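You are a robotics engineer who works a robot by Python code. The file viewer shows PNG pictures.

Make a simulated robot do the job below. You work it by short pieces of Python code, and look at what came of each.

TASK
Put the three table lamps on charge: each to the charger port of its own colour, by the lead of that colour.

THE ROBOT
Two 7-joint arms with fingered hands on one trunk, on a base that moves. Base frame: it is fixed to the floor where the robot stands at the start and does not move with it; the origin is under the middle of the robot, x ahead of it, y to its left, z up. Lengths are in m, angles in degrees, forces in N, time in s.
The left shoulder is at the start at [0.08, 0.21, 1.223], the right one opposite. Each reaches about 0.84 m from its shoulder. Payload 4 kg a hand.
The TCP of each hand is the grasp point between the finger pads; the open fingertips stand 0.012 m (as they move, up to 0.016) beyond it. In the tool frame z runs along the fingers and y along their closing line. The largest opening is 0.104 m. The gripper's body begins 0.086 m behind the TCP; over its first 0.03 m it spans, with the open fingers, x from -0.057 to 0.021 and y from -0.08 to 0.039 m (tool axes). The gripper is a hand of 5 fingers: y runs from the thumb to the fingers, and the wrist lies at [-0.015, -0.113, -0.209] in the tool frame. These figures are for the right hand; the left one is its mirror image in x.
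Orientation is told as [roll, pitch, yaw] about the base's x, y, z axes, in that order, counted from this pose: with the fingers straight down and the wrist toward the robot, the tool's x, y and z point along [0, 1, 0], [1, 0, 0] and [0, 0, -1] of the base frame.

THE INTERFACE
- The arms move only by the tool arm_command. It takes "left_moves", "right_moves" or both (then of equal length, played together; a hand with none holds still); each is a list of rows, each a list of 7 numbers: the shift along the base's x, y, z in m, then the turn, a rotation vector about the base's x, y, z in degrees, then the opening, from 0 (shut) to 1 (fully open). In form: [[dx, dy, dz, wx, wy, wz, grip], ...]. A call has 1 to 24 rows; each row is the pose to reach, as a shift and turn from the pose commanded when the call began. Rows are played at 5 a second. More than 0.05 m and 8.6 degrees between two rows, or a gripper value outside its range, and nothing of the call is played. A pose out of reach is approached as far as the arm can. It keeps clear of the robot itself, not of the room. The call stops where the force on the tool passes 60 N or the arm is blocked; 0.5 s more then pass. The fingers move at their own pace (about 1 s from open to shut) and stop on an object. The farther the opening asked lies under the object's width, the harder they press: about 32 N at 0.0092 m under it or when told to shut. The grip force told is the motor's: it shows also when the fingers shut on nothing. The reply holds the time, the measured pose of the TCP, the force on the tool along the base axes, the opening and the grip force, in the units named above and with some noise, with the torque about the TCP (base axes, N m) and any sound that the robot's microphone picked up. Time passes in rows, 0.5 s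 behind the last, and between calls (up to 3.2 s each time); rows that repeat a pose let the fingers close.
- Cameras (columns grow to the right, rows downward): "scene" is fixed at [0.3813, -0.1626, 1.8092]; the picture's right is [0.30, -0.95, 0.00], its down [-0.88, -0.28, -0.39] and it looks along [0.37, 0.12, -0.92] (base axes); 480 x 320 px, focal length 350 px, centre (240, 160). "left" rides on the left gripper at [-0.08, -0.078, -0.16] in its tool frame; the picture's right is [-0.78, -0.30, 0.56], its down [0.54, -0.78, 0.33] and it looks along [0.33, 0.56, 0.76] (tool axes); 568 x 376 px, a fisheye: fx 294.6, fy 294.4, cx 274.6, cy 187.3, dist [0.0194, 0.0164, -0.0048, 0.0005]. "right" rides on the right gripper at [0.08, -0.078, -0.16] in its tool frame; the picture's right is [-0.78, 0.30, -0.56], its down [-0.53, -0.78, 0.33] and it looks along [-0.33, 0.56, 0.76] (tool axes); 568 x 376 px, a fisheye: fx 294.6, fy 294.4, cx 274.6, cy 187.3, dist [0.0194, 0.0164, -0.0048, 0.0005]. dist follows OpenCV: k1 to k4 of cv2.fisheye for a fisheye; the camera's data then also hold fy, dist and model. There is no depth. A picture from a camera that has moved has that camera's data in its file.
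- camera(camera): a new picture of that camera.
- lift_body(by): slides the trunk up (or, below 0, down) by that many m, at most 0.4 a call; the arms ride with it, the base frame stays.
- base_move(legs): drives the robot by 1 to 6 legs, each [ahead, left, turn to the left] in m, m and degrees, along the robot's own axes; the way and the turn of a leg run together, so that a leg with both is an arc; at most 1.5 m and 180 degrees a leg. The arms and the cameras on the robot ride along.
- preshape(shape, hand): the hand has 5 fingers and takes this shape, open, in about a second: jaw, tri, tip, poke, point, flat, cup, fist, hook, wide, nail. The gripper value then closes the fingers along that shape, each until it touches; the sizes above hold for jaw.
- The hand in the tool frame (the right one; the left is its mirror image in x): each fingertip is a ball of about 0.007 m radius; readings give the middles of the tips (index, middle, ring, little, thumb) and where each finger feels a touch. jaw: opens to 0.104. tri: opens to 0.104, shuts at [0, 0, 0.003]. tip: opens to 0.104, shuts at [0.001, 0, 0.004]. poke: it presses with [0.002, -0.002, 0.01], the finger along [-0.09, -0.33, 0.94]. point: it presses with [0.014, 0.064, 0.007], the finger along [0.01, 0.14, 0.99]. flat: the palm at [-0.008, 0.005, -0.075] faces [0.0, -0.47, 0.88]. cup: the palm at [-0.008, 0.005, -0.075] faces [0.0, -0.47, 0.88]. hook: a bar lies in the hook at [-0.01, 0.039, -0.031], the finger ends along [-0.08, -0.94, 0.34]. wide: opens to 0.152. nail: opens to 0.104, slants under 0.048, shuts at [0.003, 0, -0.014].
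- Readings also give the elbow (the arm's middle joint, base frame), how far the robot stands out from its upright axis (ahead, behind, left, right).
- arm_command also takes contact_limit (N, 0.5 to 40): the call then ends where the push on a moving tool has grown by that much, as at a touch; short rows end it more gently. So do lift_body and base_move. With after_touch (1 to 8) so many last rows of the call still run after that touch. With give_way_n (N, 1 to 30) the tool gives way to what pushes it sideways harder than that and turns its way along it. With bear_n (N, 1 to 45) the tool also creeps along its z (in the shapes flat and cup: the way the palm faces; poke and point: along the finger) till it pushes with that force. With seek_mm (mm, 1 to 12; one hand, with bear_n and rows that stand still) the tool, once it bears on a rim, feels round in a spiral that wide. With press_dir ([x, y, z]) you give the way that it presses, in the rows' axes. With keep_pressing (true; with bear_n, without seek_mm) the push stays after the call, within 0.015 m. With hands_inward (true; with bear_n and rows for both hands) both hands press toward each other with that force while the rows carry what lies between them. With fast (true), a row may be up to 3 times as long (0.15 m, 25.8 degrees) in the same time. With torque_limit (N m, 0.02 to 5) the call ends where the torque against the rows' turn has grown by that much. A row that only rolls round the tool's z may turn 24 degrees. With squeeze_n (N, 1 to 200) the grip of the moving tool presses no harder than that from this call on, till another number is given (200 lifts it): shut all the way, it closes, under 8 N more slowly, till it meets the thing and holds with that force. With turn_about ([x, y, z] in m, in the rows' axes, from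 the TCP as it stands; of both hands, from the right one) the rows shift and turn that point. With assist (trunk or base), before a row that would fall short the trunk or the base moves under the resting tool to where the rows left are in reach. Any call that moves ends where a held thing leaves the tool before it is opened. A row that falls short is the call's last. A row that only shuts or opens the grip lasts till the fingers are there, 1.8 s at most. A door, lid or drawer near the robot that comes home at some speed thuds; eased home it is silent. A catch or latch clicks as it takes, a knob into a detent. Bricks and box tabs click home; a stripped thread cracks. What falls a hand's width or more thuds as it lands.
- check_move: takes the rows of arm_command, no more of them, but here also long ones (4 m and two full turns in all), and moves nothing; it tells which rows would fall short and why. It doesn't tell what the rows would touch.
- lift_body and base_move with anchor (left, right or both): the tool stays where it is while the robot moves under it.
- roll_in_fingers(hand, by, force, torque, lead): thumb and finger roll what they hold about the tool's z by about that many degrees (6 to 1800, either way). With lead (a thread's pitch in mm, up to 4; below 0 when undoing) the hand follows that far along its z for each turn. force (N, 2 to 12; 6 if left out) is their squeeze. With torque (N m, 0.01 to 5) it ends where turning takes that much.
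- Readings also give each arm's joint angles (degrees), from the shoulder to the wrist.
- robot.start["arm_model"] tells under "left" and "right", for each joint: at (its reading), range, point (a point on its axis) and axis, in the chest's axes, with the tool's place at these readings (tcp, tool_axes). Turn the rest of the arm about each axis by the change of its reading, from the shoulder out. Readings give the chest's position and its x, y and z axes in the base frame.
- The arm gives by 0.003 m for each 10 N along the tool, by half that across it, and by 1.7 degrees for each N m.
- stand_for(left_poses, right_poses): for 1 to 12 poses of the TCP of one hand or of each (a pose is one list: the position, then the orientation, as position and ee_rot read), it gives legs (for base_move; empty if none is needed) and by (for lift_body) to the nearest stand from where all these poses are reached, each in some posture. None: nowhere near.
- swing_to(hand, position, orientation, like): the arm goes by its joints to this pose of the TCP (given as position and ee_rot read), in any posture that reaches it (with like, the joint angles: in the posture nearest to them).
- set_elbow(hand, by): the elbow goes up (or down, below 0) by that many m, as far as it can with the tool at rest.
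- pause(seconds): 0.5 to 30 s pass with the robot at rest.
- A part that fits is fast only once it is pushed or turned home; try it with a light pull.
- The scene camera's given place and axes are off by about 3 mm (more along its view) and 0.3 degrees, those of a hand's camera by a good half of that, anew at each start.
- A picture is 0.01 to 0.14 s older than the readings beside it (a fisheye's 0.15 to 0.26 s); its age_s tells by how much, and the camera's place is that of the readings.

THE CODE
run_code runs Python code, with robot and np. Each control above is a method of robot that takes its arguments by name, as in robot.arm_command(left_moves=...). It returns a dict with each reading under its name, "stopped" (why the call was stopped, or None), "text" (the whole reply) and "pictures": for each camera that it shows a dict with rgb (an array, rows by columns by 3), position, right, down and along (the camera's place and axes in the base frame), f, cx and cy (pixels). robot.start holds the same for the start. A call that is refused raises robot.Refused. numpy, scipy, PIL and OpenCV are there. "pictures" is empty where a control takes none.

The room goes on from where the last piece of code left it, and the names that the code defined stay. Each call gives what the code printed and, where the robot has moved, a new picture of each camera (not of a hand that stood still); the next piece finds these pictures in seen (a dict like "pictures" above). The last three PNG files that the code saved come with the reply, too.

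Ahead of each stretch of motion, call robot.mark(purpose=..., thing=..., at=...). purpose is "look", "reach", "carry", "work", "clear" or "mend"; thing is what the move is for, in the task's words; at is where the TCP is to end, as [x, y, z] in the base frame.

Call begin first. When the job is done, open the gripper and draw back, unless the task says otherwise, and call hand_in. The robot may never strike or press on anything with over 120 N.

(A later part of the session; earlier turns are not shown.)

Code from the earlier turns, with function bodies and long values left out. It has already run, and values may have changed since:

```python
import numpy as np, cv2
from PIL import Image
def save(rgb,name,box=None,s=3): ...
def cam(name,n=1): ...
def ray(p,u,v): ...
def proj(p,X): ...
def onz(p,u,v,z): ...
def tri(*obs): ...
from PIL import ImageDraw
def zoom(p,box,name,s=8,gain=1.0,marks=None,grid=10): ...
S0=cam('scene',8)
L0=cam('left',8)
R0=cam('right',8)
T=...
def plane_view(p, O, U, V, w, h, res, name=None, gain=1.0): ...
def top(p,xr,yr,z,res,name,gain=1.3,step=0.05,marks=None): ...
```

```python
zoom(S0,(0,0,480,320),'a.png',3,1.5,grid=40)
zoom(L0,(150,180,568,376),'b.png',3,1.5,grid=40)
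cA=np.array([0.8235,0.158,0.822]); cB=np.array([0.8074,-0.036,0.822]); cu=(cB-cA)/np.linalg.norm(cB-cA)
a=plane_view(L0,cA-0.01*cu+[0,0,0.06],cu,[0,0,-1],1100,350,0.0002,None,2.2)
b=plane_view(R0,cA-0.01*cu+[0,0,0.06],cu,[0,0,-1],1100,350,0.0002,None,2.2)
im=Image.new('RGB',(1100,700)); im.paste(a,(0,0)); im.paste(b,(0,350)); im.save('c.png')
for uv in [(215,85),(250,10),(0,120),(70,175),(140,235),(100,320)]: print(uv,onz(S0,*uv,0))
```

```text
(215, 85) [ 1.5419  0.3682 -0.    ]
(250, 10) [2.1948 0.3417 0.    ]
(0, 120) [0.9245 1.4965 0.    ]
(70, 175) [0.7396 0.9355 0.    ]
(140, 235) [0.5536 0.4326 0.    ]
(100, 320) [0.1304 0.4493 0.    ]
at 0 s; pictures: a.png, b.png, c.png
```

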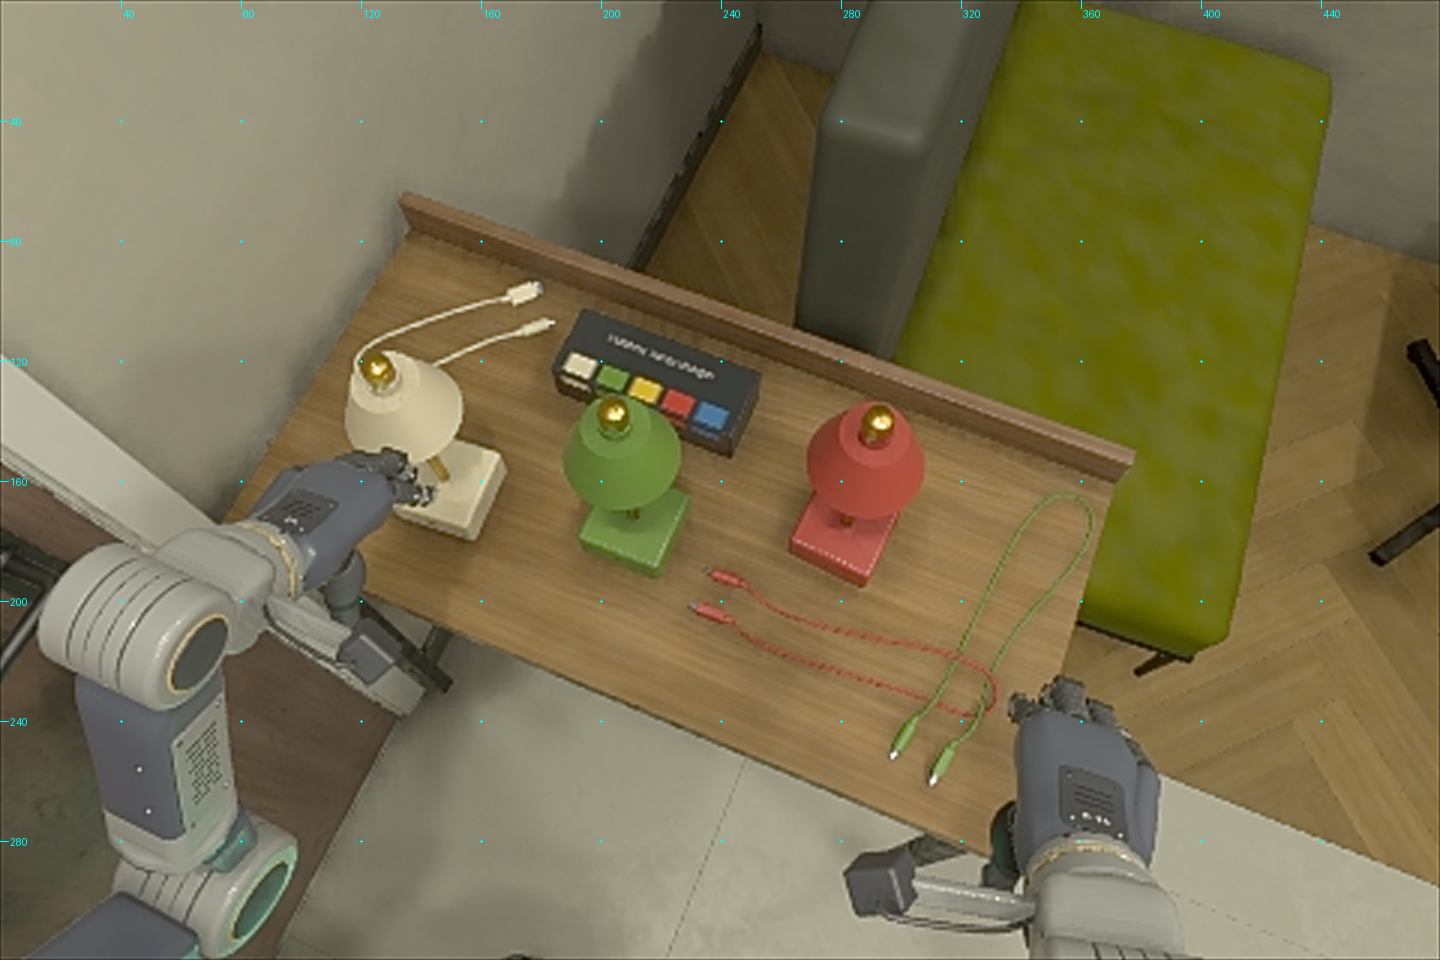

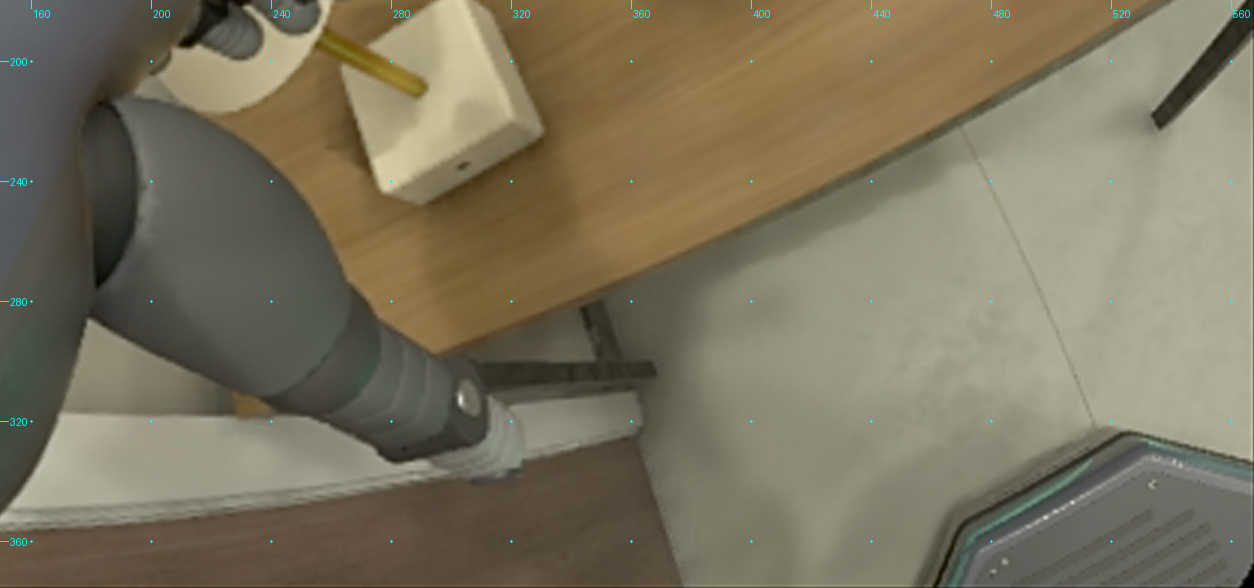

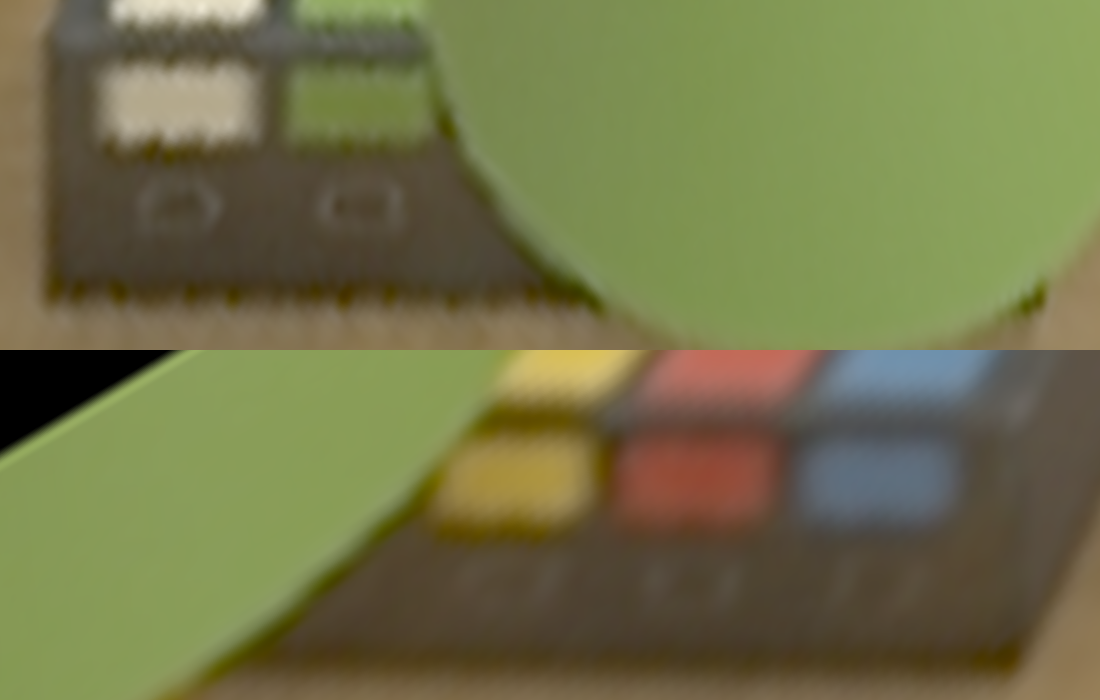

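```python
from scipy.spatial.transform import Rotation as Rot
from scipy.optimize import least_squares
AM=robot.start['arm_model']
def fk(side,q):
    m=AM[side]; R=np.eye(3); t=np.zeros(3); pts=[];axs=[];Rs=[]
    for i in range(7):
        a=np.array(m['axis'][i]); a=a/np.linalg.norm(a); p=np.array(m['point'][i])
        pts.append(R@p+t); axs.append(R@a)
        th=np.radians(q[i]-m['at'][i]); K=np.array([[0,-a[2],a[1]],[a[2],0,-a[0]],[-a[1],a[0],0]])
        Ri=np.eye(3)+np.sin(th)*K+(1-np.cos(th))*K@K
        t=t+R@(p-Ri@p); R=R@Ri; Rs.append(R)
    return R@np.array(m['tcp'])+t, R@np.array(m['tool_axes']).T, np.array(pts), np.array(axs)
R00=np.array([[0,1,0],[1,0,0],[0,0,-1.]]).T
def rpy2R(r): return Rot.from_euler('xyz',r,degrees=True).as_matrix()@R00
def R2rpy(R): return Rot.from_matrix(R@R00.T).as_euler('xyz',degrees=True)
for s in ('left','right'):
    p,R,pts,axs=fk(s,AM[s]['at']); print(s,np.linalg.norm(np.diff(pts,axis=0),axis=1), (pts[5]-p)@R,(pts[6]-p)@R,axs[6]@R)
    p,R,pts,axs=fk(s,[0]*7); print(p,pts,axs,R)
def circ(c,r,z,n=60):
    a=np.linspace(0,2*np.pi,n); return np.stack([c[0]+r*np.cos(a),c[1]+r*np.sin(a),np.full(n,z)],1)
def overlay(p,curves,box,name,s=4,gain=1.4):
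    im=zoom(p,box,None,s,gain,grid=0); d=ImageDraw.Draw(im)
    for c in curves:
        uv=proj(p,c); xy=[((u-box[0]+.5)*s-.5,(v-box[1]+.5)*s-.5) for u,v in uv]
        d.line(xy,fill='cyan')
    if name: im.save(name)
    return im
LAMP={'white':(0.681,0.216),'green':(0.701,0.027),'red':(0.758,-0.169)}
cv=[]
for c in LAMP.values(): cv+=[circ(c,0.05,0.975),circ(c,0.027,1.05),circ(c,0.011,1.085)]
overlay(S0,cv,(100,100,330,200),'a.png',5); overlay(L0,cv,(180,0,420,230),'b.png',4); overlay(R0,cv,(20,0,250,120),'c.png',4)
```

```text
left [0.07   0.0901 0.2109 0.098  0.2041 0.07  ] [ 0.015  -0.1135 -0.2092] [ 0.015  -0.0713 -0.1533] [ 0.     -0.6019 -0.7986]
[ 0.0436  0.1953 -0.8353] [[ 0.0763  0.211   0.0702]
 [ 0.0765  0.2109  0.0002]
 [ 0.0767  0.2109 -0.0899]
 [ 0.0573  0.2107 -0.2999]
 [ 0.0776  0.2106 -0.3958]
 [ 0.0782  0.2104 -0.5999]
 [ 0.0784  0.2104 -0.6699]] [[-0.0029  0.0007  1.    ]
 [ 0.     -1.      0.0008]
 [-0.0028  0.0007  1.    ]
 [ 0.0001 -1.      0.0008]
 [-0.0028  0.0007  1.    ]
 [ 0.0001 -1.      0.0008]
 [-0.0029  0.0007  1.    ]] [[-0.0001  0.8003 -0.5996]
 [ 1.     -0.0004 -0.0006]
 [-0.0007 -0.5996 -0.8003]]
right [0.07   0.09   0.211  0.0981 0.204  0.07  ] [-0.0151 -0.1135 -0.2093] [-0.015  -0.0713 -0.1534] [-0.      0.6018  0.7986]
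[ 0.0435 -0.1947 -0.8351] [[ 0.0763 -0.209   0.0705]
 [ 0.0765 -0.2091  0.0005]
 [ 0.0768 -0.2091 -0.0895]
 [ 0.0574 -0.2093 -0.2996]
 [ 0.0776 -0.2094 -0.3955]
 [ 0.0782 -0.2096 -0.5996]
 [ 0.0785 -0.2096 -0.6696]] [[ 0.0029 -0.0007 -1.    ]
 [ 0.0001 -1.      0.0007]
 [ 0.0029 -0.0007 -1.    ]
 [ 0.     -1.      0.0008]
 [ 0.0029 -0.0008 -1.    ]
 [-0.     -1.      0.0008]
 [ 0.0028 -0.0008 -1.    ]] [[ 0.      0.8003 -0.5996]
 [ 1.     -0.0005 -0.0006]
 [-0.0008 -0.5996 -0.8003]]
at 0 s; pictures: a.png, b.png, c.png
```

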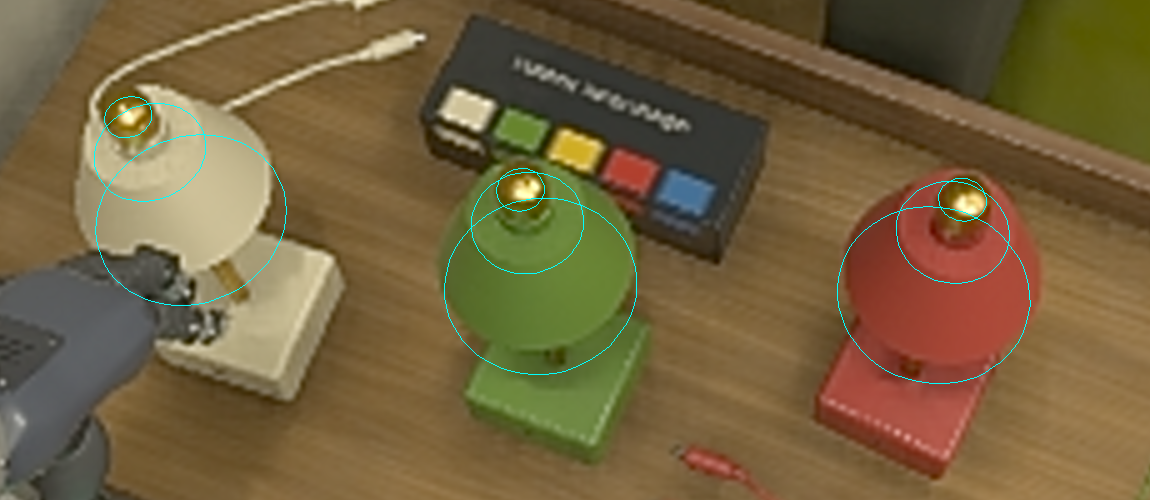

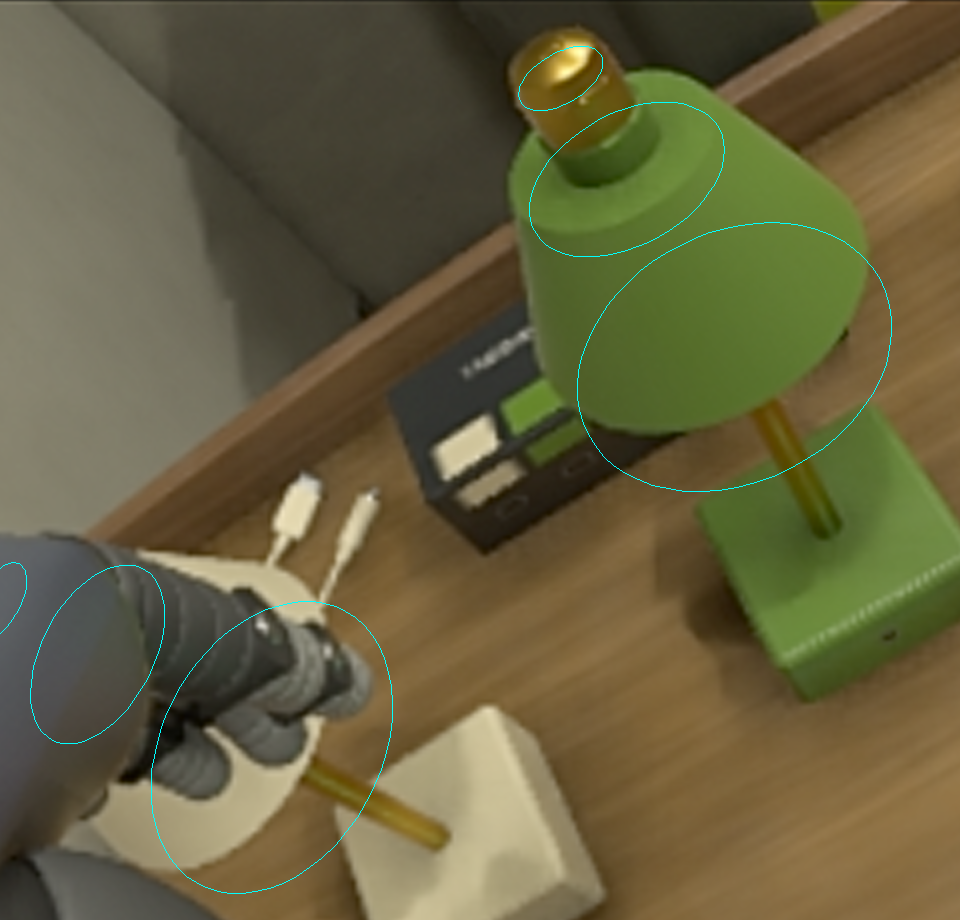

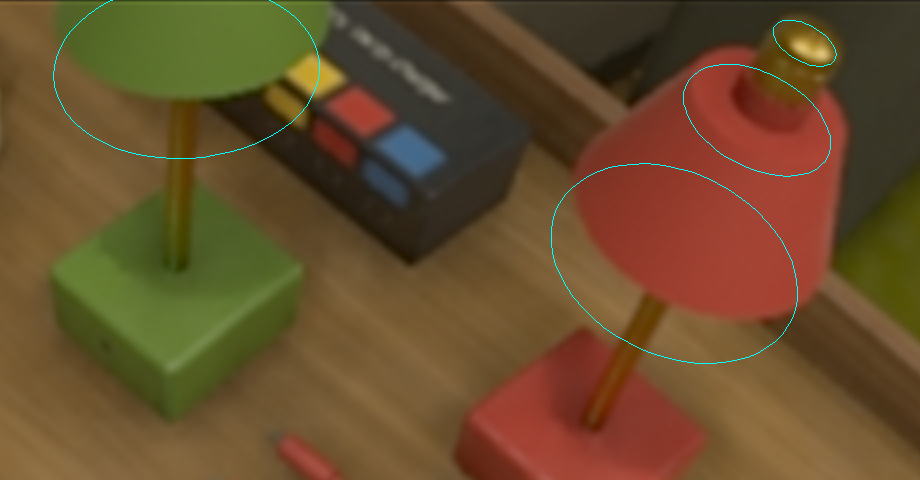

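```python
def sheet(ims,name,cols):
    w=max(i.width for i in ims);h=max(i.height for i in ims);rows=(len(ims)+cols-1)//cols
    S=Image.new('RGB',(w*cols,h*rows))
    for k,i in enumerate(ims): S.paste(i,((k%cols)*w,(k//cols)*h))
    S.save(name)
S0=cam('scene',16);L0=cam('left',16);R0=cam('right',16)
sheet([top(p,(0.615,0.705),(-0.13,-0.035),0.828,0.0002,None,1.3,0.01) for p in (S0,L0,R0)],'a.png',3)
sheet([top(p,(0.54,0.64),(-0.35,-0.25),0.828,0.0002,None,1.3,0.01) for p in (S0,R0)]+[top(p,(0.85,0.95),(0.18,0.28),0.828,0.0002,None,1.0,0.01) for p in (S0,L0)],'b.png',2)
```

```text
at 0 s; pictures: a.png, b.png
```

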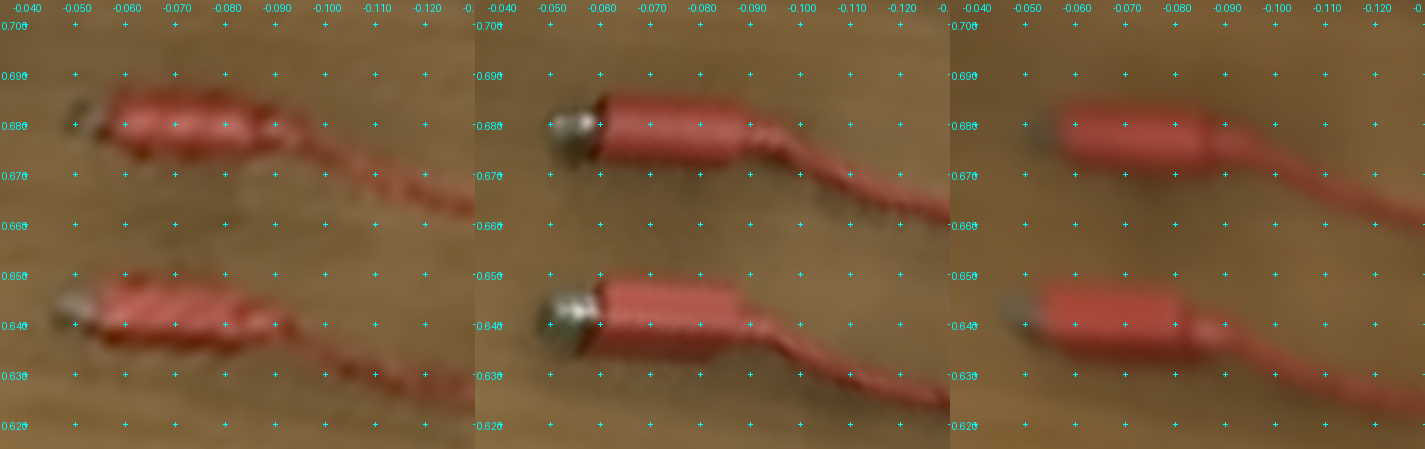

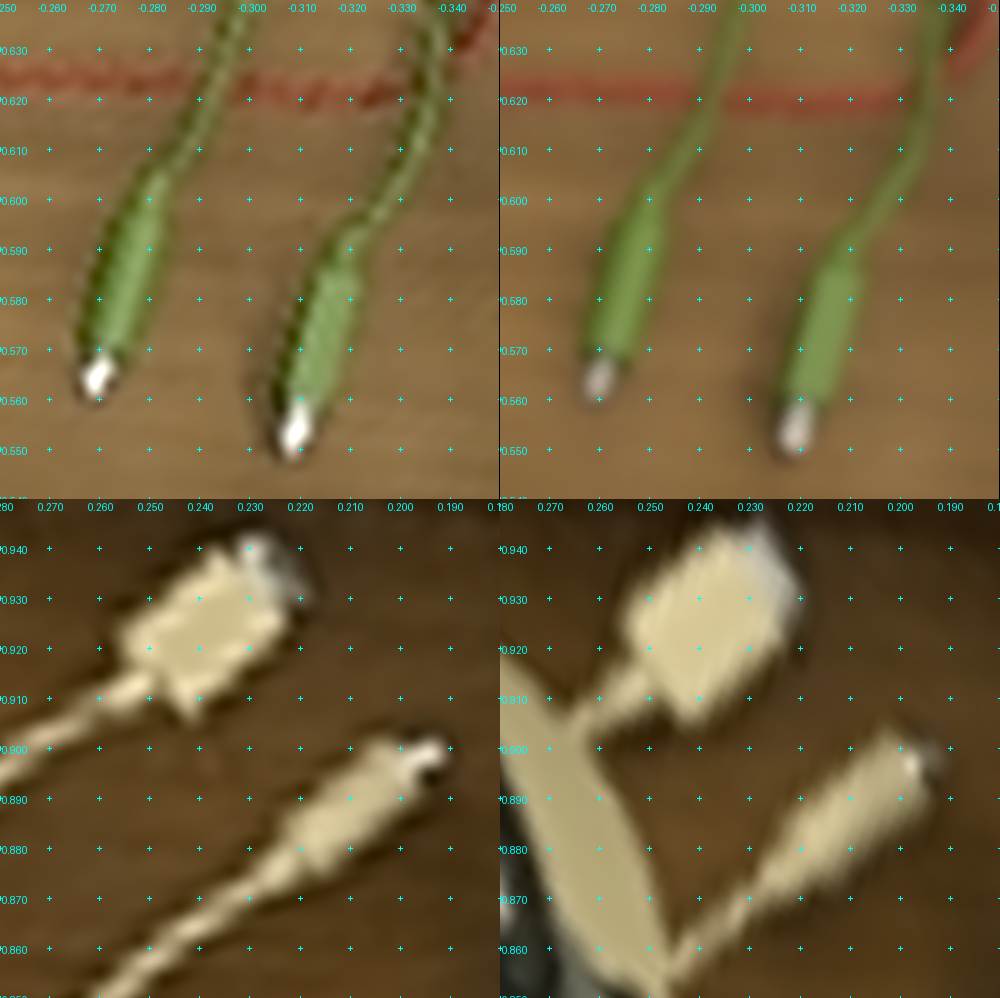

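```python
def seg(a,b,r0,r1=None,n=4):
    r1=r0 if r1 is None else r1
    return [np.r_[np.array(a)*(1-t)+np.array(b)*t, r0*(1-t)+r1*t] for t in np.linspace(0,1,n)]
def hand_spheres(side,w=0.015):
    h=w/2+0.007
    s=[]
    s+=seg((0.003,h,0.003),(0.007,h*0.5+0.022,-0.028),0.0075,0.010)+seg((0.007,h*0.5+0.022,-0.028),(0.011,0.026,-0.065),0.010,0.012)
    s+=seg((0,-h,0.003),(0,-h*0.5-0.03,-0.035),0.0075,0.012)+seg((0,-h*0.5-0.03,-0.035),(0,-0.05,-0.095),0.012,0.02)
    for x,dz in ((-0.011,0),(-0.029,-0.002),(-0.047,-0.012)):
        s+=seg((x,0.028,-0.065+dz),(x,0.022,-0.022+dz),0.011,0.010,3)+seg((x,0.022,-0.022+dz),(x,-0.005,-0.03+dz),0.010,0.009,3)
    for x in (0.003,-0.017,-0.037): s+=seg((x,0.012,-0.08),(x*0.6-0.006,-0.055,-0.135),0.021,0.028,5)
    s+=seg((-0.015,-0.0713,-0.153),(-0.015,-0.113,-0.209),0.042,0.05,3)
    s+=[np.array([0.086,-0.087,-0.172,0.028])]+seg((0.086,-0.087,-0.172),(0.02,-0.09,-0.175),0.014,0.014,4)
    s=np.array(s)
    if side=='left': s[:,0]*=-1
    return s
def arm_spheres(side,q,chest):
    p,R,pts,axs=fk(side,q); pts=pts+chest
    s=seg(pts[1],pts[3],0.055,0.055,7)+seg(pts[3],pts[4],0.055,0.046,3)+seg(pts[4],pts[5],0.046,0.044,7)+seg(pts[5]-axs[5]*0.022,pts[5]+axs[5]*0.022,0.047,0.047,3)
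    return np.array(s)
def world(s,p,R):
    o=s.copy(); o[:,:3]=s[:,:3]@R.T+p; return o
def draw_spheres(p,Ss,box,name,s=3):
    im=zoom(p,box,None,s,1.4,grid=0); d=ImageDraw.Draw(im)
    for x in Ss:
        dist=(x[:3]-p['position'])@p['along']
        if dist<0.05: continue
        u,v=proj(p,x[:3])[0]; r=x[3]/dist*p['f']*s; u=(u-box[0]+.5)*s; v=(v-box[1]+.5)*s
        d.ellipse([u-r,v-r,u+r,v+r],outline='cyan')
    im.save(name)
st=robot.start; Ss=[]
for s in ('left','right'):
    Ss+=list(world(hand_spheres(s,0.104),np.array(st[s+'_position']),rpy2R(st[s+'_ee_rot'])))+list(arm_spheres(s,st[s+'_joint angles'],np.array(st['chest position'])))
draw_spheres(S0,Ss,(0,120,480,320),'a.png',3)
print(onz(L0,525,323,0.0),onz(L0,525,323,0.15),onz(L0,525,323,0.25),onz(L0,469,355,0.15),onz(L0,367,303,0),onz(L0,535,221,0),onz(R0,132,288,0),onz(L0,362,324,0),onz(L0,360,311,0))
zoom(R0,(0,200,260,376),'b.png',3,1.4,grid=40)
```

```text
[ 0.2228 -0.1275  0.    ] [ 0.2512 -0.1047  0.15  ] [ 0.2701 -0.0895  0.25  ] [0.249  0.1071 0.15  ] [0.5958 0.4013 0.    ] [ 0.5303 -0.3595  0.    ] [ 0.528  -0.3592  0.    ] [0.5225 0.4572 0.    ] [0.5774 0.4433 0.    ]
at 0 s; pictures: a.png, b.png
```

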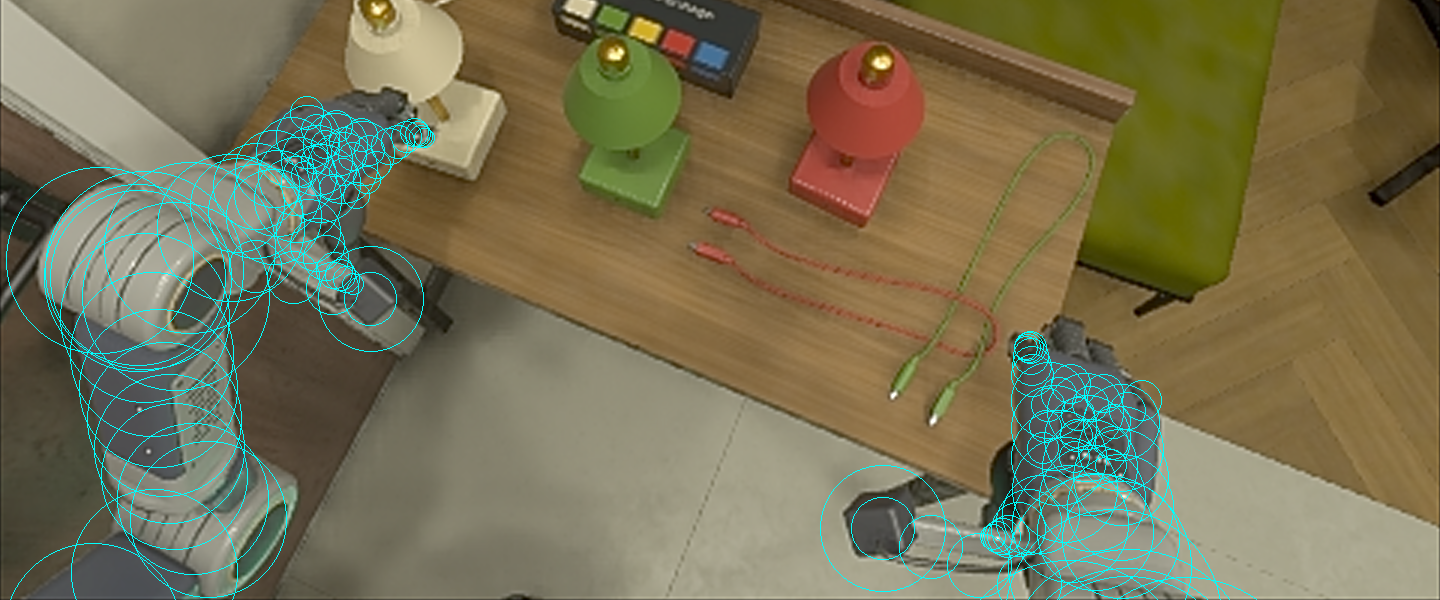

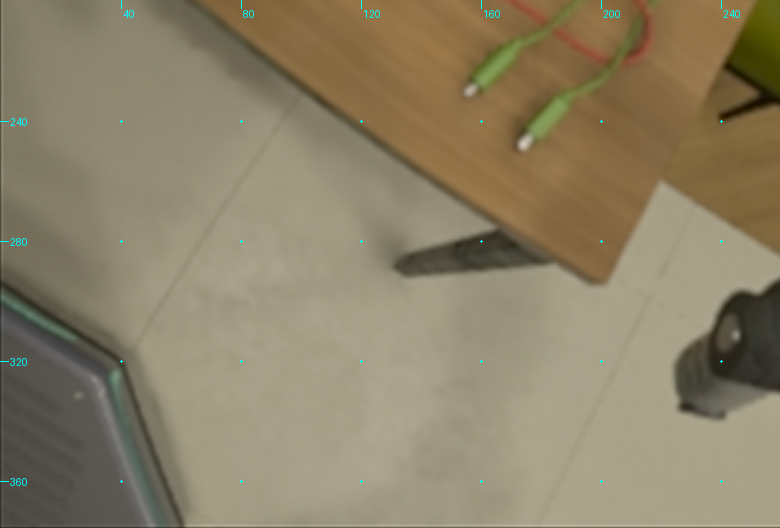

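```python
ZT=0.822
def Rz(a): a=np.radians(a);c,s=np.cos(a),np.sin(a);return np.array([[c,-s,0],[s,c,0],[0,0,1.]])
def Ry(a): a=np.radians(a);c,s=np.cos(a),np.sin(a);return np.array([[c,0,s],[0,1,0],[-s,0,c]])
def Rx(a): a=np.radians(a);c,s=np.cos(a),np.sin(a);return np.array([[1,0,0],[0,c,-s],[0,s,c]])
Z0={s:fk(s,[0]*7) for s in AM}
RNG=np.array(AM['left']['range'])
def wrap(a): return (a+180)%360-180
def zyz(M,sg):
    b=sg*np.arccos(np.clip(M[:,2,2],-1,1))
    a=np.arctan2(sg*M[:,1,2],sg*M[:,0,2]); c=np.arctan2(sg*M[:,2,1],-sg*M[:,2,0])
    return np.degrees(a),np.degrees(b),np.degrees(c)
def ik_all(side,p,R,chest,head=0,nsw=72):
    H=Rz(head); p=H.T@(p-chest); R=H.T@R
    p0,Rt0,pts0,_=Z0[side]; sg=1 if side=='left' else -1
    R7=R@Rt0.T; W=p+R7@(pts0[5]-p0); S=pts0[1]
    a=pts0[3]-S; b=pts0[5]-pts0[3]; a[1]=0;b[1]=0
    d=np.linalg.norm(W-S); la,lb=np.linalg.norm(a),np.linalg.norm(b)
    c=(d*d-la*la-lb*lb)/(2*la*lb)
    if abs(c)>1: return np.zeros((0,7)),np.zeros((0,3)),None
    ang0=np.degrees(np.arctan2(b[0],-b[2])-np.arctan2(a[0],-a[2]))
    q4=np.degrees(np.arccos(c))-ang0
    w0=a+Ry(-q4)@b; n=(W-S)/d; n0=w0/np.linalg.norm(w0)
    Ra=Rot.align_vectors([n],[n0])[0].as_matrix()
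    Rs=Rot.from_rotvec(np.outer(np.linspace(0,2*np.pi,nsw,endpoint=False),n)).as_matrix()@Ra
    E=S+Rs@a
    Rw=np.transpose(Rs@Ry(-q4),(0,2,1))@R7
    Q=[];EE=[]
    for s1 in (1,-1):
        q1,q2,q3=zyz(Rs,s1)
        for s2 in (1,-1):
            q5,q6,q7=zyz(Rw,s2)
            Q.append(np.stack([sg*q1,-q2,sg*q3,np.full(nsw,q4),sg*q5,-q6,sg*q7],1)); EE.append(E)
    Q=np.concatenate(Q);EE=np.concatenate(EE)
    ok=np.all((Q>=RNG[:,0]-0.5)&(Q<=RNG[:,1]+0.5),1)
    return Q[ok],EE[ok]@H.T+chest,(H@S+chest,H@W+chest)
def hand_spheres(side,w=0.015):
    h=w/2+0.007; s=[]
    s+=seg((0.003,h,0.003),(0.007,h*0.5+0.022,-0.028),0.0075,0.010)+seg((0.007,h*0.5+0.022,-0.028),(0.011,0.026,-0.065),0.010,0.012)
    s+=seg((0,-h,0.003),(0,-h*0.5-0.03,-0.035),0.0075,0.012)+seg((0,-h*0.5-0.03,-0.035),(0,-0.05,-0.095),0.012,0.02)
    for x,dz in ((-0.011,0),(-0.029,-0.002),(-0.047,-0.012)):
        s+=seg((x,0.028,-0.065+dz),(x,0.022,-0.022+dz),0.011,0.010,3)+seg((x,0.022,-0.022+dz),(x,-0.005,-0.03+dz),0.010,0.009,3)
    for x in (0.003,-0.017,-0.037): s+=seg((x,0.012,-0.08),(x*0.5-0.007,-0.055,-0.135),0.021,0.026,5)
    s+=seg((-0.015,-0.0713,-0.153),(-0.015,-0.113,-0.209),0.038,0.045,3)
    s+=[np.array([0.083,-0.083,-0.167,0.022])]+seg((0.083,-0.087,-0.172),(0.02,-0.09,-0.175),0.012,0.012,4)
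    s=np.array(s)
    if side=='left': s[:,0]*=-1
    return s
HS={s:hand_spheres(s) for s in AM}
LYAW={'white':-1.,'green':-3.,'red':-8.5}
def dbox(P,c,yaw,h):
    q=np.abs((P-c)@Rz(yaw))-h
    return np.linalg.norm(np.maximum(q,0),axis=-1)+np.minimum(q.max(-1),0)
def dseg2(r,z,a,b):
    a=np.array(a);b=np.array(b);ab=b-a;t=np.clip(((r-a[0])*ab[0]+(z-a[1])*ab[1])/(ab@ab),0,1)
    return np.hypot(r-a[0]-t*ab[0],z-a[1]-t*ab[1])
def dists(Sp):
    P=Sp[...,:3];r=Sp[...,3];D={}
    for k,c in LAMP.items():
        rr=np.hypot(P[...,0]-c[0],P[...,1]-c[1]);z=P[...,2]
        d=np.minimum.reduce([dseg2(rr,z,(0.05,0.998),(0.028,1.06)),dseg2(rr,z,(0,0.998),(0.05,0.998)),dseg2(rr,z,(0,1.06),(0.028,1.06)),dseg2(rr,z,(0,1.0),(0,1.082))-0.013,dseg2(rr,z,(0,0.85),(0,1.0))-0.005])
        d=np.where((z>0.998)&(z<1.06)&(rr<0.05-(z-0.998)*0.355),-np.abs(d),d)
        D[k]=d-r
        D[k+'_base']=dbox(P,np.array([c[0],c[1],ZT+0.021]),LYAW[k],np.array([0.04,0.04,0.021]))-r
    D['charger']=dbox(P,np.array([0.853,0.058,ZT+0.026]),-4.7,np.array([0.039,0.098,0.026]))-r
    D['table']=dbox(P,np.array([0.735,0.0,ZT-0.04]),-4.4,np.array([0.205,0.405,0.04]))-r
    D['rail']=dbox(P,np.array([0.94,-0.015,ZT+0.02]),-4.4,np.array([0.01,0.405,0.022]))-r
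    D['wall']=dbox(P,np.array([1.5,0.365+0.1,1.0]),-4.4,np.array([0.99,0.1,1.5]))-r
    return D
def hclear(side,p,R,skip=7):
    Sp=world(HS[side],p,R); Sp=Sp[Sp[:,3]>0.0089]
    D=dists(Sp); k=min(D,key=lambda k:D[k].min()); return D[k].min(),k
def best_arm(side,p,R,chest,head=0):
    Q,E,SW=ik_all(side,p,R,chest,head)
    if len(Q)==0: return None
    S,W=SW; t=np.linspace(0,1,9)[None,:,None]
    A=np.concatenate([S+(E[:,None]-S)*t,E[:,None]+(W-E[:,None])*t],1)
    rad=np.r_[np.full(9,0.05),np.linspace(0.05,0.038,9)]
    Sp=np.concatenate([A,np.broadcast_to(rad[None,:,None],A.shape[:2]+(1,))],2)
    D=dists(Sp); c=np.min([d.min(1) for d in D.values()],0)
    lim=np.minimum(Q-RNG[:,0],RNG[:,1]-Q).min(1)
    return Q,E,c,lim
def grasp_R(side,yaw,mode,tilt=0,roll=0):
    # plug points along yaw. mode 'i': index side toward the plug's tip; 'l': little-finger side. tilt>0: hand leans back over the cable
    sx=(1 if side=='right' else -1)*(1 if mode=='i' else -1)
    x=np.array([sx,0,0.]);z=np.array([0,0,-1.]);R=np.stack([x,np.cross(z,x),z],1)
    return Rz(yaw)@Rx(roll)@Ry(-tilt)@R
q=ik_all('right',np.array(st['right_position']),rpy2R(st['right_ee_rot']),np.array(st['chest position']))[0]; print(q[:3])
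cf=np.array([np.cos(np.radians(-4.7)),np.sin(np.radians(-4.7)),0]); cl=np.array([-cf[1],cf[0],0])
PORT={k:cA-cl*(0.026+0.036*i)+[0,0,0.019] for i,k in enumerate(['white','green','yellow','red','blue'])}
SOCK={k:np.array([*LAMP[k],ZT+0.022])-Rz(LYAW[k])@[0.04,0,0] for k in LAMP}
print(PORT,SOCK)
for nm,tg,yw in [('port '+k,PORT[k],-4.7) for k in LAMP]+[('sock '+k,SOCK[k],LYAW[k]) for k in LAMP]:
  for side in ('right','left'):
    for mode in 'il':
      o=[]
      for tilt in (-30,-15,0,15,30,45):
        R=grasp_R(side,yw,mode,tilt); f=Rz(yw)[:,0]
        c,k=min(hclear(side,tg-f*d,R) for d in (0.02,0.036))
        o.append('%4d %-6s'%(c*1000,k[:6]))
      print(nm.ljust(11),side[0],mode,'|'.join(o))
```

```text
[[ -17.2801   76.0663   48.7346  100.4252  -41.2579 -114.7543  -51.6853]
 [ -19.7829   79.0424   52.4641  100.4252  -45.676  -112.1171  -54.7166]
 [ -22.0633   82.1679   56.0263  100.4252  -49.8616 -109.2789  -57.4699]]
{'white': array([0.8214, 0.1321, 0.841 ]), 'green': array([0.8184, 0.0962, 0.841 ]), 'yellow': array([0.8155, 0.0603, 0.841 ]), 'red': array([0.8125, 0.0245, 0.841 ]), 'blue': array([ 0.8096, -0.0114,  0.841 ])} {'white': array([0.641 , 0.2167, 0.844 ]), 'green': array([0.6611, 0.0291, 0.844 ]), 'red': array([ 0.7184, -0.1631,  0.844 ])}
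port white  r i  -12 charge|  -6 charge|   1 charge| -33 white | -47 white | -34 white 
port white  r l  -29 charge| -22 charge| -32 green | -42 green | -56 green | -46 green 
port white  l i  -10 charge|  -6 charge| -19 green | -54 green | -58 green | -29 green 
port white  l l  -34 charge| -25 charge| -32 white | -15 white | -48 white | -46 white 
port green  r i  -12 charge|  -6 charge|   1 charge| -38 white | -49 white | -26 white 
port green  r l  -34 charge| -25 charge| -26 green | -38 green | -49 green | -37 green 
port green  l i  -12 charge|  -6 charge| -26 green | -52 green | -45 green | -32 green 
port green  l l  -34 charge| -25 charge| -30 white | -12 white | -51 white | -46 white 
port red    r i  -12 charge|  -6 charge|  -4 green_| -12 green_| -27 green_| -27 green_
port red    r l  -34 charge| -25 charge| -18 charge| -12 charge| -14 green | -18 green 
port red    l i  -12 charge|  -6 charge|  -2 green_| -15 green | -25 green | -25 green 
port red    l l  -34 charge| -25 charge| -18 charge| -12 charge| -15 white | -27 white 
sock white  r i  -14 white |  -8 white |   5 white_|   9 white_|  14 white_|   2 table 
sock white  r l  -24 white_| -21 white |  -5 white_|   0 white_|   6 white_|  14 white_
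sock white  l i  -14 white |  -8 white |   5 white_|   9 white_|  14 white_|   2 table 
sock white  l l  -24 white_| -21 white |  -5 white_|   0 white_|   6 white_|  14 white_
sock green  r i  -14 green |  -8 green |   5 green_|   9 green_|  14 green_|   2 table 
sock green  r l  -24 green_| -21 green |  -5 green_|   0 green_|   6 green_|  14 green_
sock green  l i  -14 green |  -8 green |   5 green_|   9 green_|  14 green_|   2 table 
sock green  l l  -24 green_| -21 green |  -5 green_|   0 green_|   6 green_|  14 green_
sock red    r i  -14 red   |  -8 red   |  -5 green |   2 green |  14 red_ba|   2 table 
sock red    r l  -24 red_ba| -21 red   |  -5 red_ba|   0 red_ba|   6 red_ba|  14 red_ba
sock red    l i  -14 red   |  -8 red   |   5 red_ba|   9 red_ba|  14 red_ba|   2 table 
sock red    l l  -24 red_ba| -21 red   |  -5 red_ba|  -5 green |   6 red_ba|  14 red_ba
at 0 s; pictures: none, as the robot has not moved
```

```python
def search(side,poses,bxs=(0.15,0.2,0.25,0.3),bys=(-0.3,-0.2,-0.1,0,0.1),hs=(0.12,0.2),heads=(0,),top=4):
    res=[]
    for bx in bxs:
      for by in bys:
        for h in hs:
          for hd in heads:
            ch=np.array([bx+0.004,by,1.223+h]); sc=[];qq=None
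            for p,R in poses:
                r=best_arm(side,p,R,ch,hd)
                if r is None: sc=None;break
                Q,E,c,lim=r; s=np.minimum(c,0.03)+np.minimum(lim,15)*0.001; i=s.argmax(); sc.append((s[i],c[i],lim[i],Q[i],E[i]))
            if sc: 
                m=min(sc,key=lambda a:a[0]); res.append((m[0],bx,by,h,hd,m[1],m[2],m[3],m[4]))
    res.sort(key=lambda a:-a[0])
    for r in res[:top]: print('   base %.2f %.2f h %.2f hd %d clear %.0f lim %.0f'%(r[1],r[2],r[3],r[4],r[5]*1000,r[6]),r[7].round(),r[8].round(2))
    return res
for k in ('white','green','red'):
  for side in ('right','left'):
    for tilt in (-10,0):
        R=grasp_R(side,-4.7,'i',tilt); poses=[(PORT[k]-cf*d,R) for d in (0.022,0.036)]
        Sp=world(HS[side],*poses[1]); D=dists(Sp[Sp[:,3]>0.0089])
        print(k,side,tilt,{a:int(D[a].min()*1000) for a in ('white','green','red','green_base')}); search(side,poses,top=3)
```

```text
white right -10 {'white': 34, 'green': 75, 'red': 229, 'green_base': 43}
white right 0 {'white': 7, 'green': 75, 'red': 233, 'green_base': 41}
white left -10 {'white': 69, 'green': 8, 'red': 107, 'green_base': 45}
   base 0.30 -0.30 h 0.12 hd 0 clear 19 lim 17 [ -10.   71.  130.   52.   25.   36. -100.] [ 0.66 -0.15  1.26]
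   base 0.30 0.00 h 0.12 hd 0 clear 16 lim 18 [  -5.   70. -129.   43.   86.  -83.  139.] [0.67 0.2  1.25]
   base 0.30 -0.30 h 0.20 hd 0 clear 16 lim 16 [ -0.  58. 131.  29.  13.  41. -86.] [ 0.64 -0.1   1.27]
white left 0 {'white': 61, 'green': -19, 'red': 106, 'green_base': 40}
   base 0.30 -0.30 h 0.12 hd 0 clear -11 lim 16 [ -13.   72.  131.   62. -146.  -21.   77.] [ 0.66 -0.17  1.26]
   base 0.30 -0.30 h 0.20 hd 0 clear -11 lim 17 [ -6.  59. 130.  43.  20.  25. -84.] [ 0.64 -0.13  1.28]
   base 0.30 0.00 h 0.12 hd 0 clear -11 lim 18 [   0.   70. -127.   54.   73.  -81.  154.] [0.67 0.23 1.25]
green right -10 {'white': 40, 'green': 50, 'red': 195, 'green_base': 10}
green right 0 {'white': 10, 'green': 42, 'red': 200, 'green_base': 7}
   base 0.30 0.10 h 0.12 hd 0 clear 20 lim 3 [ -36.   62. -124.    5.   97.  -88.  142.] [0.61 0.04 1.21]
green left -10 {'white': 84, 'green': 0, 'red': 74, 'green_base': 28}
   base 0.30 -0.30 h 0.12 hd 0 clear 29 lim 19 [ -18.   69.  126.   55. -145.  -38.   78.] [ 0.65 -0.19  1.25]
   base 0.30 -0.30 h 0.20 hd 0 clear 29 lim 16 [ -7.  59. 131.  34.  15.  41. -84.] [ 0.64 -0.14  1.28]
   base 0.30 -0.20 h 0.12 hd 0 clear 27 lim 17 [-30.  71. 130.  57.  31.  44. -90.] [ 0.62 -0.15  1.26]
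green left 0 {'white': 83, 'green': -26, 'red': 73, 'green_base': 25}
   base 0.20 -0.30 h 0.12 hd 0 clear -2 lim 20 [  -8.   65.  115.   32. -144.  -44.   89.] [ 0.55 -0.14  1.22]
   base 0.25 -0.30 h 0.12 hd 0 clear -2 lim 20 [ -16.   68.  124.   51. -144.  -33.   84.] [ 0.6  -0.18  1.24]
   base 0.25 -0.30 h 0.20 hd 0 clear -2 lim 16 [  -7.   54.  116.   28. -148.  -38.   98.] [ 0.58 -0.13  1.26]
red right -10 {'white': 64, 'green': 20, 'red': 131, 'green_base': 1}
   base 0.30 0.10 h 0.12 hd 0 clear 32 lim 18 [ -41.   60.   92.   20. -111.  -86.  118.] [0.56 0.08 1.19]
red right 0 {'white': 35, 'green': 10, 'red': 134, 'green_base': -4}
   base 0.30 0.10 h 0.12 hd 0 clear 30 lim 34 [ -52.   64.  111.   36. -128.  -72.  122.] [0.54 0.12 1.22]
   base 0.25 0.10 h 0.12 hd 0 clear 30 lim 6 [ -33.   62.  110.    8. -137.  -81.  130.] [0.54 0.05 1.21]
red left -10 {'white': 130, 'green': 16, 'red': 7, 'green_base': 3}
   base 0.25 -0.30 h 0.12 hd 0 clear 14 lim 26 [ 12.  38. -28.  43. -19. -89.  93.] [ 0.49 -0.04  1.1 ]
   base 0.30 -0.30 h 0.12 hd 0 clear 14 lim 20 [ 22.  28. -37.  59. -20. -95.  93.] [ 0.49 -0.03  1.07]
   base 0.30 -0.30 h 0.20 hd 0 clear 14 lim 36 [ 10.  29. -23.  38. -25. -79.  99.] [ 0.51 -0.06  1.15]
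red left 0 {'white': 129, 'green': 0, 'red': 5, 'green_base': -2}
   base 0.20 -0.30 h 0.12 hd 0 clear 11 lim 29 [  1.  43.  -0.  31. -38. -75.  96.] [ 0.47 -0.09  1.11]
   base 0.20 -0.20 h 0.12 hd 0 clear 11 lim 24 [-14.  46.  12.  26. -47. -78. 104.] [ 0.48 -0.04  1.12]
   base 0.25 -0.30 h 0.12 hd 0 clear 11 lim 35 [  1.  31.  -1.  51. -37. -80.  91.] [ 0.47 -0.09  1.08]
at 0 s; pictures: none, as the robot has not moved
```

```python
import time
def base_ok(bx,by): return np.hypot(bx-0.53,by+0.36)>0.32 and np.hypot(bx-0.52,by-0.43)>0.34
def search(side,poses,bxs=(0.18,0.24,0.3),bys=(-0.3,-0.2,-0.1,0,0.1),hs=(0.06,0.14,0.22),heads=(-40,-20,0,20,40),top=4):
    res=[]
    for bx in bxs:
      for by in bys:
        if not base_ok(bx,by): continue
        for h in hs:
          for hd in heads:
            ch=np.array([bx+0.004,by,1.223+h]); sc=[]
            for p,R in poses:
                r=best_arm(side,p,R,ch,hd)
                if r is None: sc=None;break
                Q,E,c,lim=r; s=np.minimum(c,0.03)+np.minimum(lim,15)*0.001; i=s.argmax(); sc.append((s[i],c[i],lim[i],Q[i],E[i]))
            if sc: 
                m=min(sc,key=lambda a:a[0]); res.append((m[0]-0.001*abs(hd)/20-0.01*bx,bx,by,h,hd,m[1],m[2],m[3],m[4]))
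    res.sort(key=lambda a:-a[0])
    for r in res[:top]: print('   base %.2f %.2f h %.2f hd %d clear %.0f lim %.0f'%(r[1],r[2],r[3],r[4],r[5]*1000,r[6]),r[7].round(),r[8].round(2))
    return res
t=time.time()
for k in ('white','green','red'):
  for side in ('right','left'):
    for tilt in (-8,):
        R=grasp_R(side,-4.7,'i',tilt); poses=[(PORT[k]-cf*d,R) for d in (0.022,0.036)]
        Sp=world(HS[side],*poses[1]); D=dists(Sp[Sp[:,3]>0.0089])
        print(k,side,tilt,{a:int(D[a].min()*1000) for a in ('white','green','red','green_base')}); search(side,poses,top=4)
print('white flat pick, left')
for tilt in (-8,):
    R=grasp_R('left',-55,'i',tilt); p=np.array([0.922,0.242,0.829]); print(hclear('left',p,R)); search('left',[(p,R)])
print(time.time()-t)
```

```text
white right -8 {'white': 29, 'green': 75, 'red': 229, 'green_base': 42}
   base 0.24 0.10 h 0.06 hd 20 clear 30 lim 18 [  -6.   74. -129.   25.  104.  -94.  145.] [0.66 0.04 1.21]
   base 0.18 0.10 h 0.06 hd 40 clear 41 lim 19 [  24.   75. -128.   32.   99.  -91.  143.] [0.66 0.05 1.22]
   base 0.30 0.10 h 0.06 hd 20 clear 58 lim 16 [  -2.   78. -130.   43.  105.  -91.  156.] [0.73 0.03 1.23]
   base 0.30 0.10 h 0.14 hd 20 clear 50 lim 15 [ -10.   64. -132.   21.  106.  -87.  148.] [0.69 0.06 1.25]
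white left -8 {'white': 68, 'green': 2, 'red': 107, 'green_base': 44}
   base 0.30 0.10 h 0.06 hd -20 clear 17 lim 16 [  18.   70. -113.   65. -106.   99.  -23.] [0.73 0.28 1.19]
   base 0.30 0.10 h 0.14 hd -20 clear 17 lim 19 [  12.   62. -117.   50.   73.  -89.  153.] [0.72 0.25 1.23]
   base 0.30 0.00 h 0.06 hd -20 clear 17 lim 17 [  36.   73. -120.   78.   69.  -95.  155.] [0.72 0.27 1.2 ]
   base 0.30 0.00 h 0.14 hd -20 clear 17 lim 19 [  30.   65. -126.   64.   68.  -85.  153.] [0.72 0.24 1.25]
green right -8 {'white': 34, 'green': 48, 'red': 196, 'green_base': 9}
   base 0.24 0.10 h 0.06 hd 20 clear 39 lim 18 [   1.   75. -129.   32.  101.  -92.  145.] [0.67 0.01 1.22]
   base 0.18 0.10 h 0.06 hd 40 clear 50 lim 16 [  31.   78. -131.   41.   99.  -89.  145.] [0.67 0.02 1.23]
   base 0.18 0.10 h 0.14 hd 40 clear 44 lim 16 [  22.   64. -131.   19.   99.  -84.  137.] [0.64 0.06 1.24]
   base 0.30 0.00 h 0.06 hd 20 clear 32 lim 16 [ -16.   73. -131.   22.  111.  -96.  150.] [ 0.69 -0.01  1.21]
green left -8 {'white': 84, 'green': -5, 'red': 73, 'green_base': 27}
   base 0.18 -0.30 h 0.06 hd -20 clear 23 lim 17 [  10.   76.  122.   50. -147.  -43.   73.] [ 0.61 -0.19  1.22]
   base 0.24 -0.20 h 0.06 hd -20 clear 23 lim 16 [  -9.   81.  131.   72. -148.  -36.   80.] [ 0.64 -0.19  1.25]
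   base 0.24 -0.20 h 0.14 hd -20 clear 23 lim 19 [  -7.   67.  128.   57. -144.  -38.   87.] [ 0.63 -0.17  1.26]
   base 0.18 -0.20 h 0.06 hd -40 clear 23 lim 15 [  20.   80.  129.   68. -149.  -34.   74.] [ 0.65 -0.2   1.24]
red right -8 {'white': 59, 'green': 18, 'red': 132, 'green_base': 0}
   base 0.18 0.10 h 0.06 hd 20 clear 30 lim 22 [ -17.   65.   88.   24. -111.  -87.  110.] [0.53 0.11 1.16]
   base 0.30 0.10 h 0.06 hd 0 clear 31 lim 33 [ -51.   70.  107.   40. -124.  -82.  111.] [0.55 0.12 1.18]
   base 0.24 0.10 h 0.14 hd 20 clear 31 lim 28 [-23.  49.  65.  30. -81. -86. 113.] [0.54 0.09 1.16]
   base 0.24 0.10 h 0.06 hd 20 clear 31 lim 15 [-29.  80. 132.  53.  31.  67. -68.] [0.57 0.16 1.25]
red left -8 {'white': 129, 'green': 13, 'red': 6, 'green_base': 1}
   base 0.18 -0.30 h 0.06 hd 0 clear 13 lim 27 [  5.  52. -18.  29. -23. -88.  90.] [ 0.48 -0.06  1.08]
   base 0.24 -0.20 h 0.14 hd 0 clear 13 lim 24 [   4.   64. -123.   32.   74.  -78.  127.] [0.59 0.05 1.24]
   base 0.24 -0.20 h 0.06 hd 0 clear 13 lim 18 [-18.  39.  13.  50. -45. -97.  89.] [ 0.48 -0.05  1.04]
   base 0.24 -0.10 h 0.06 hd 0 clear 13 lim 15 [ -41.   75.  125.   39. -149.  -70.  104.] [ 0.53 -0.09  1.22]
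white flat pick, left
(np.float64(-0.011812038358779059), 'rail')
   base 0.24 -0.10 h 0.06 hd 0 clear 36 lim 16 [  -6.   72.  124.   27. -148.  -28.   39.] [0.61 0.06 1.2 ]
   base 0.24 0.00 h 0.06 hd 0 clear 35 lim 17 [ -18.   71.  119.   27. -147.  -35.   51.] [0.59 0.1  1.19]
   base 0.18 -0.10 h 0.06 hd -20 clear 31 lim 15 [  18.   73.  128.   28. -149.  -25.   33.] [0.62 0.05 1.21]
   base 0.18 0.00 h 0.06 hd -20 clear 46 lim 15 [   4.   73.  124.   32. -149.  -29.   46.] [0.6  0.08 1.21]
4.79672646522522
at 0 s; pictures: none, as the robot has not moved
```

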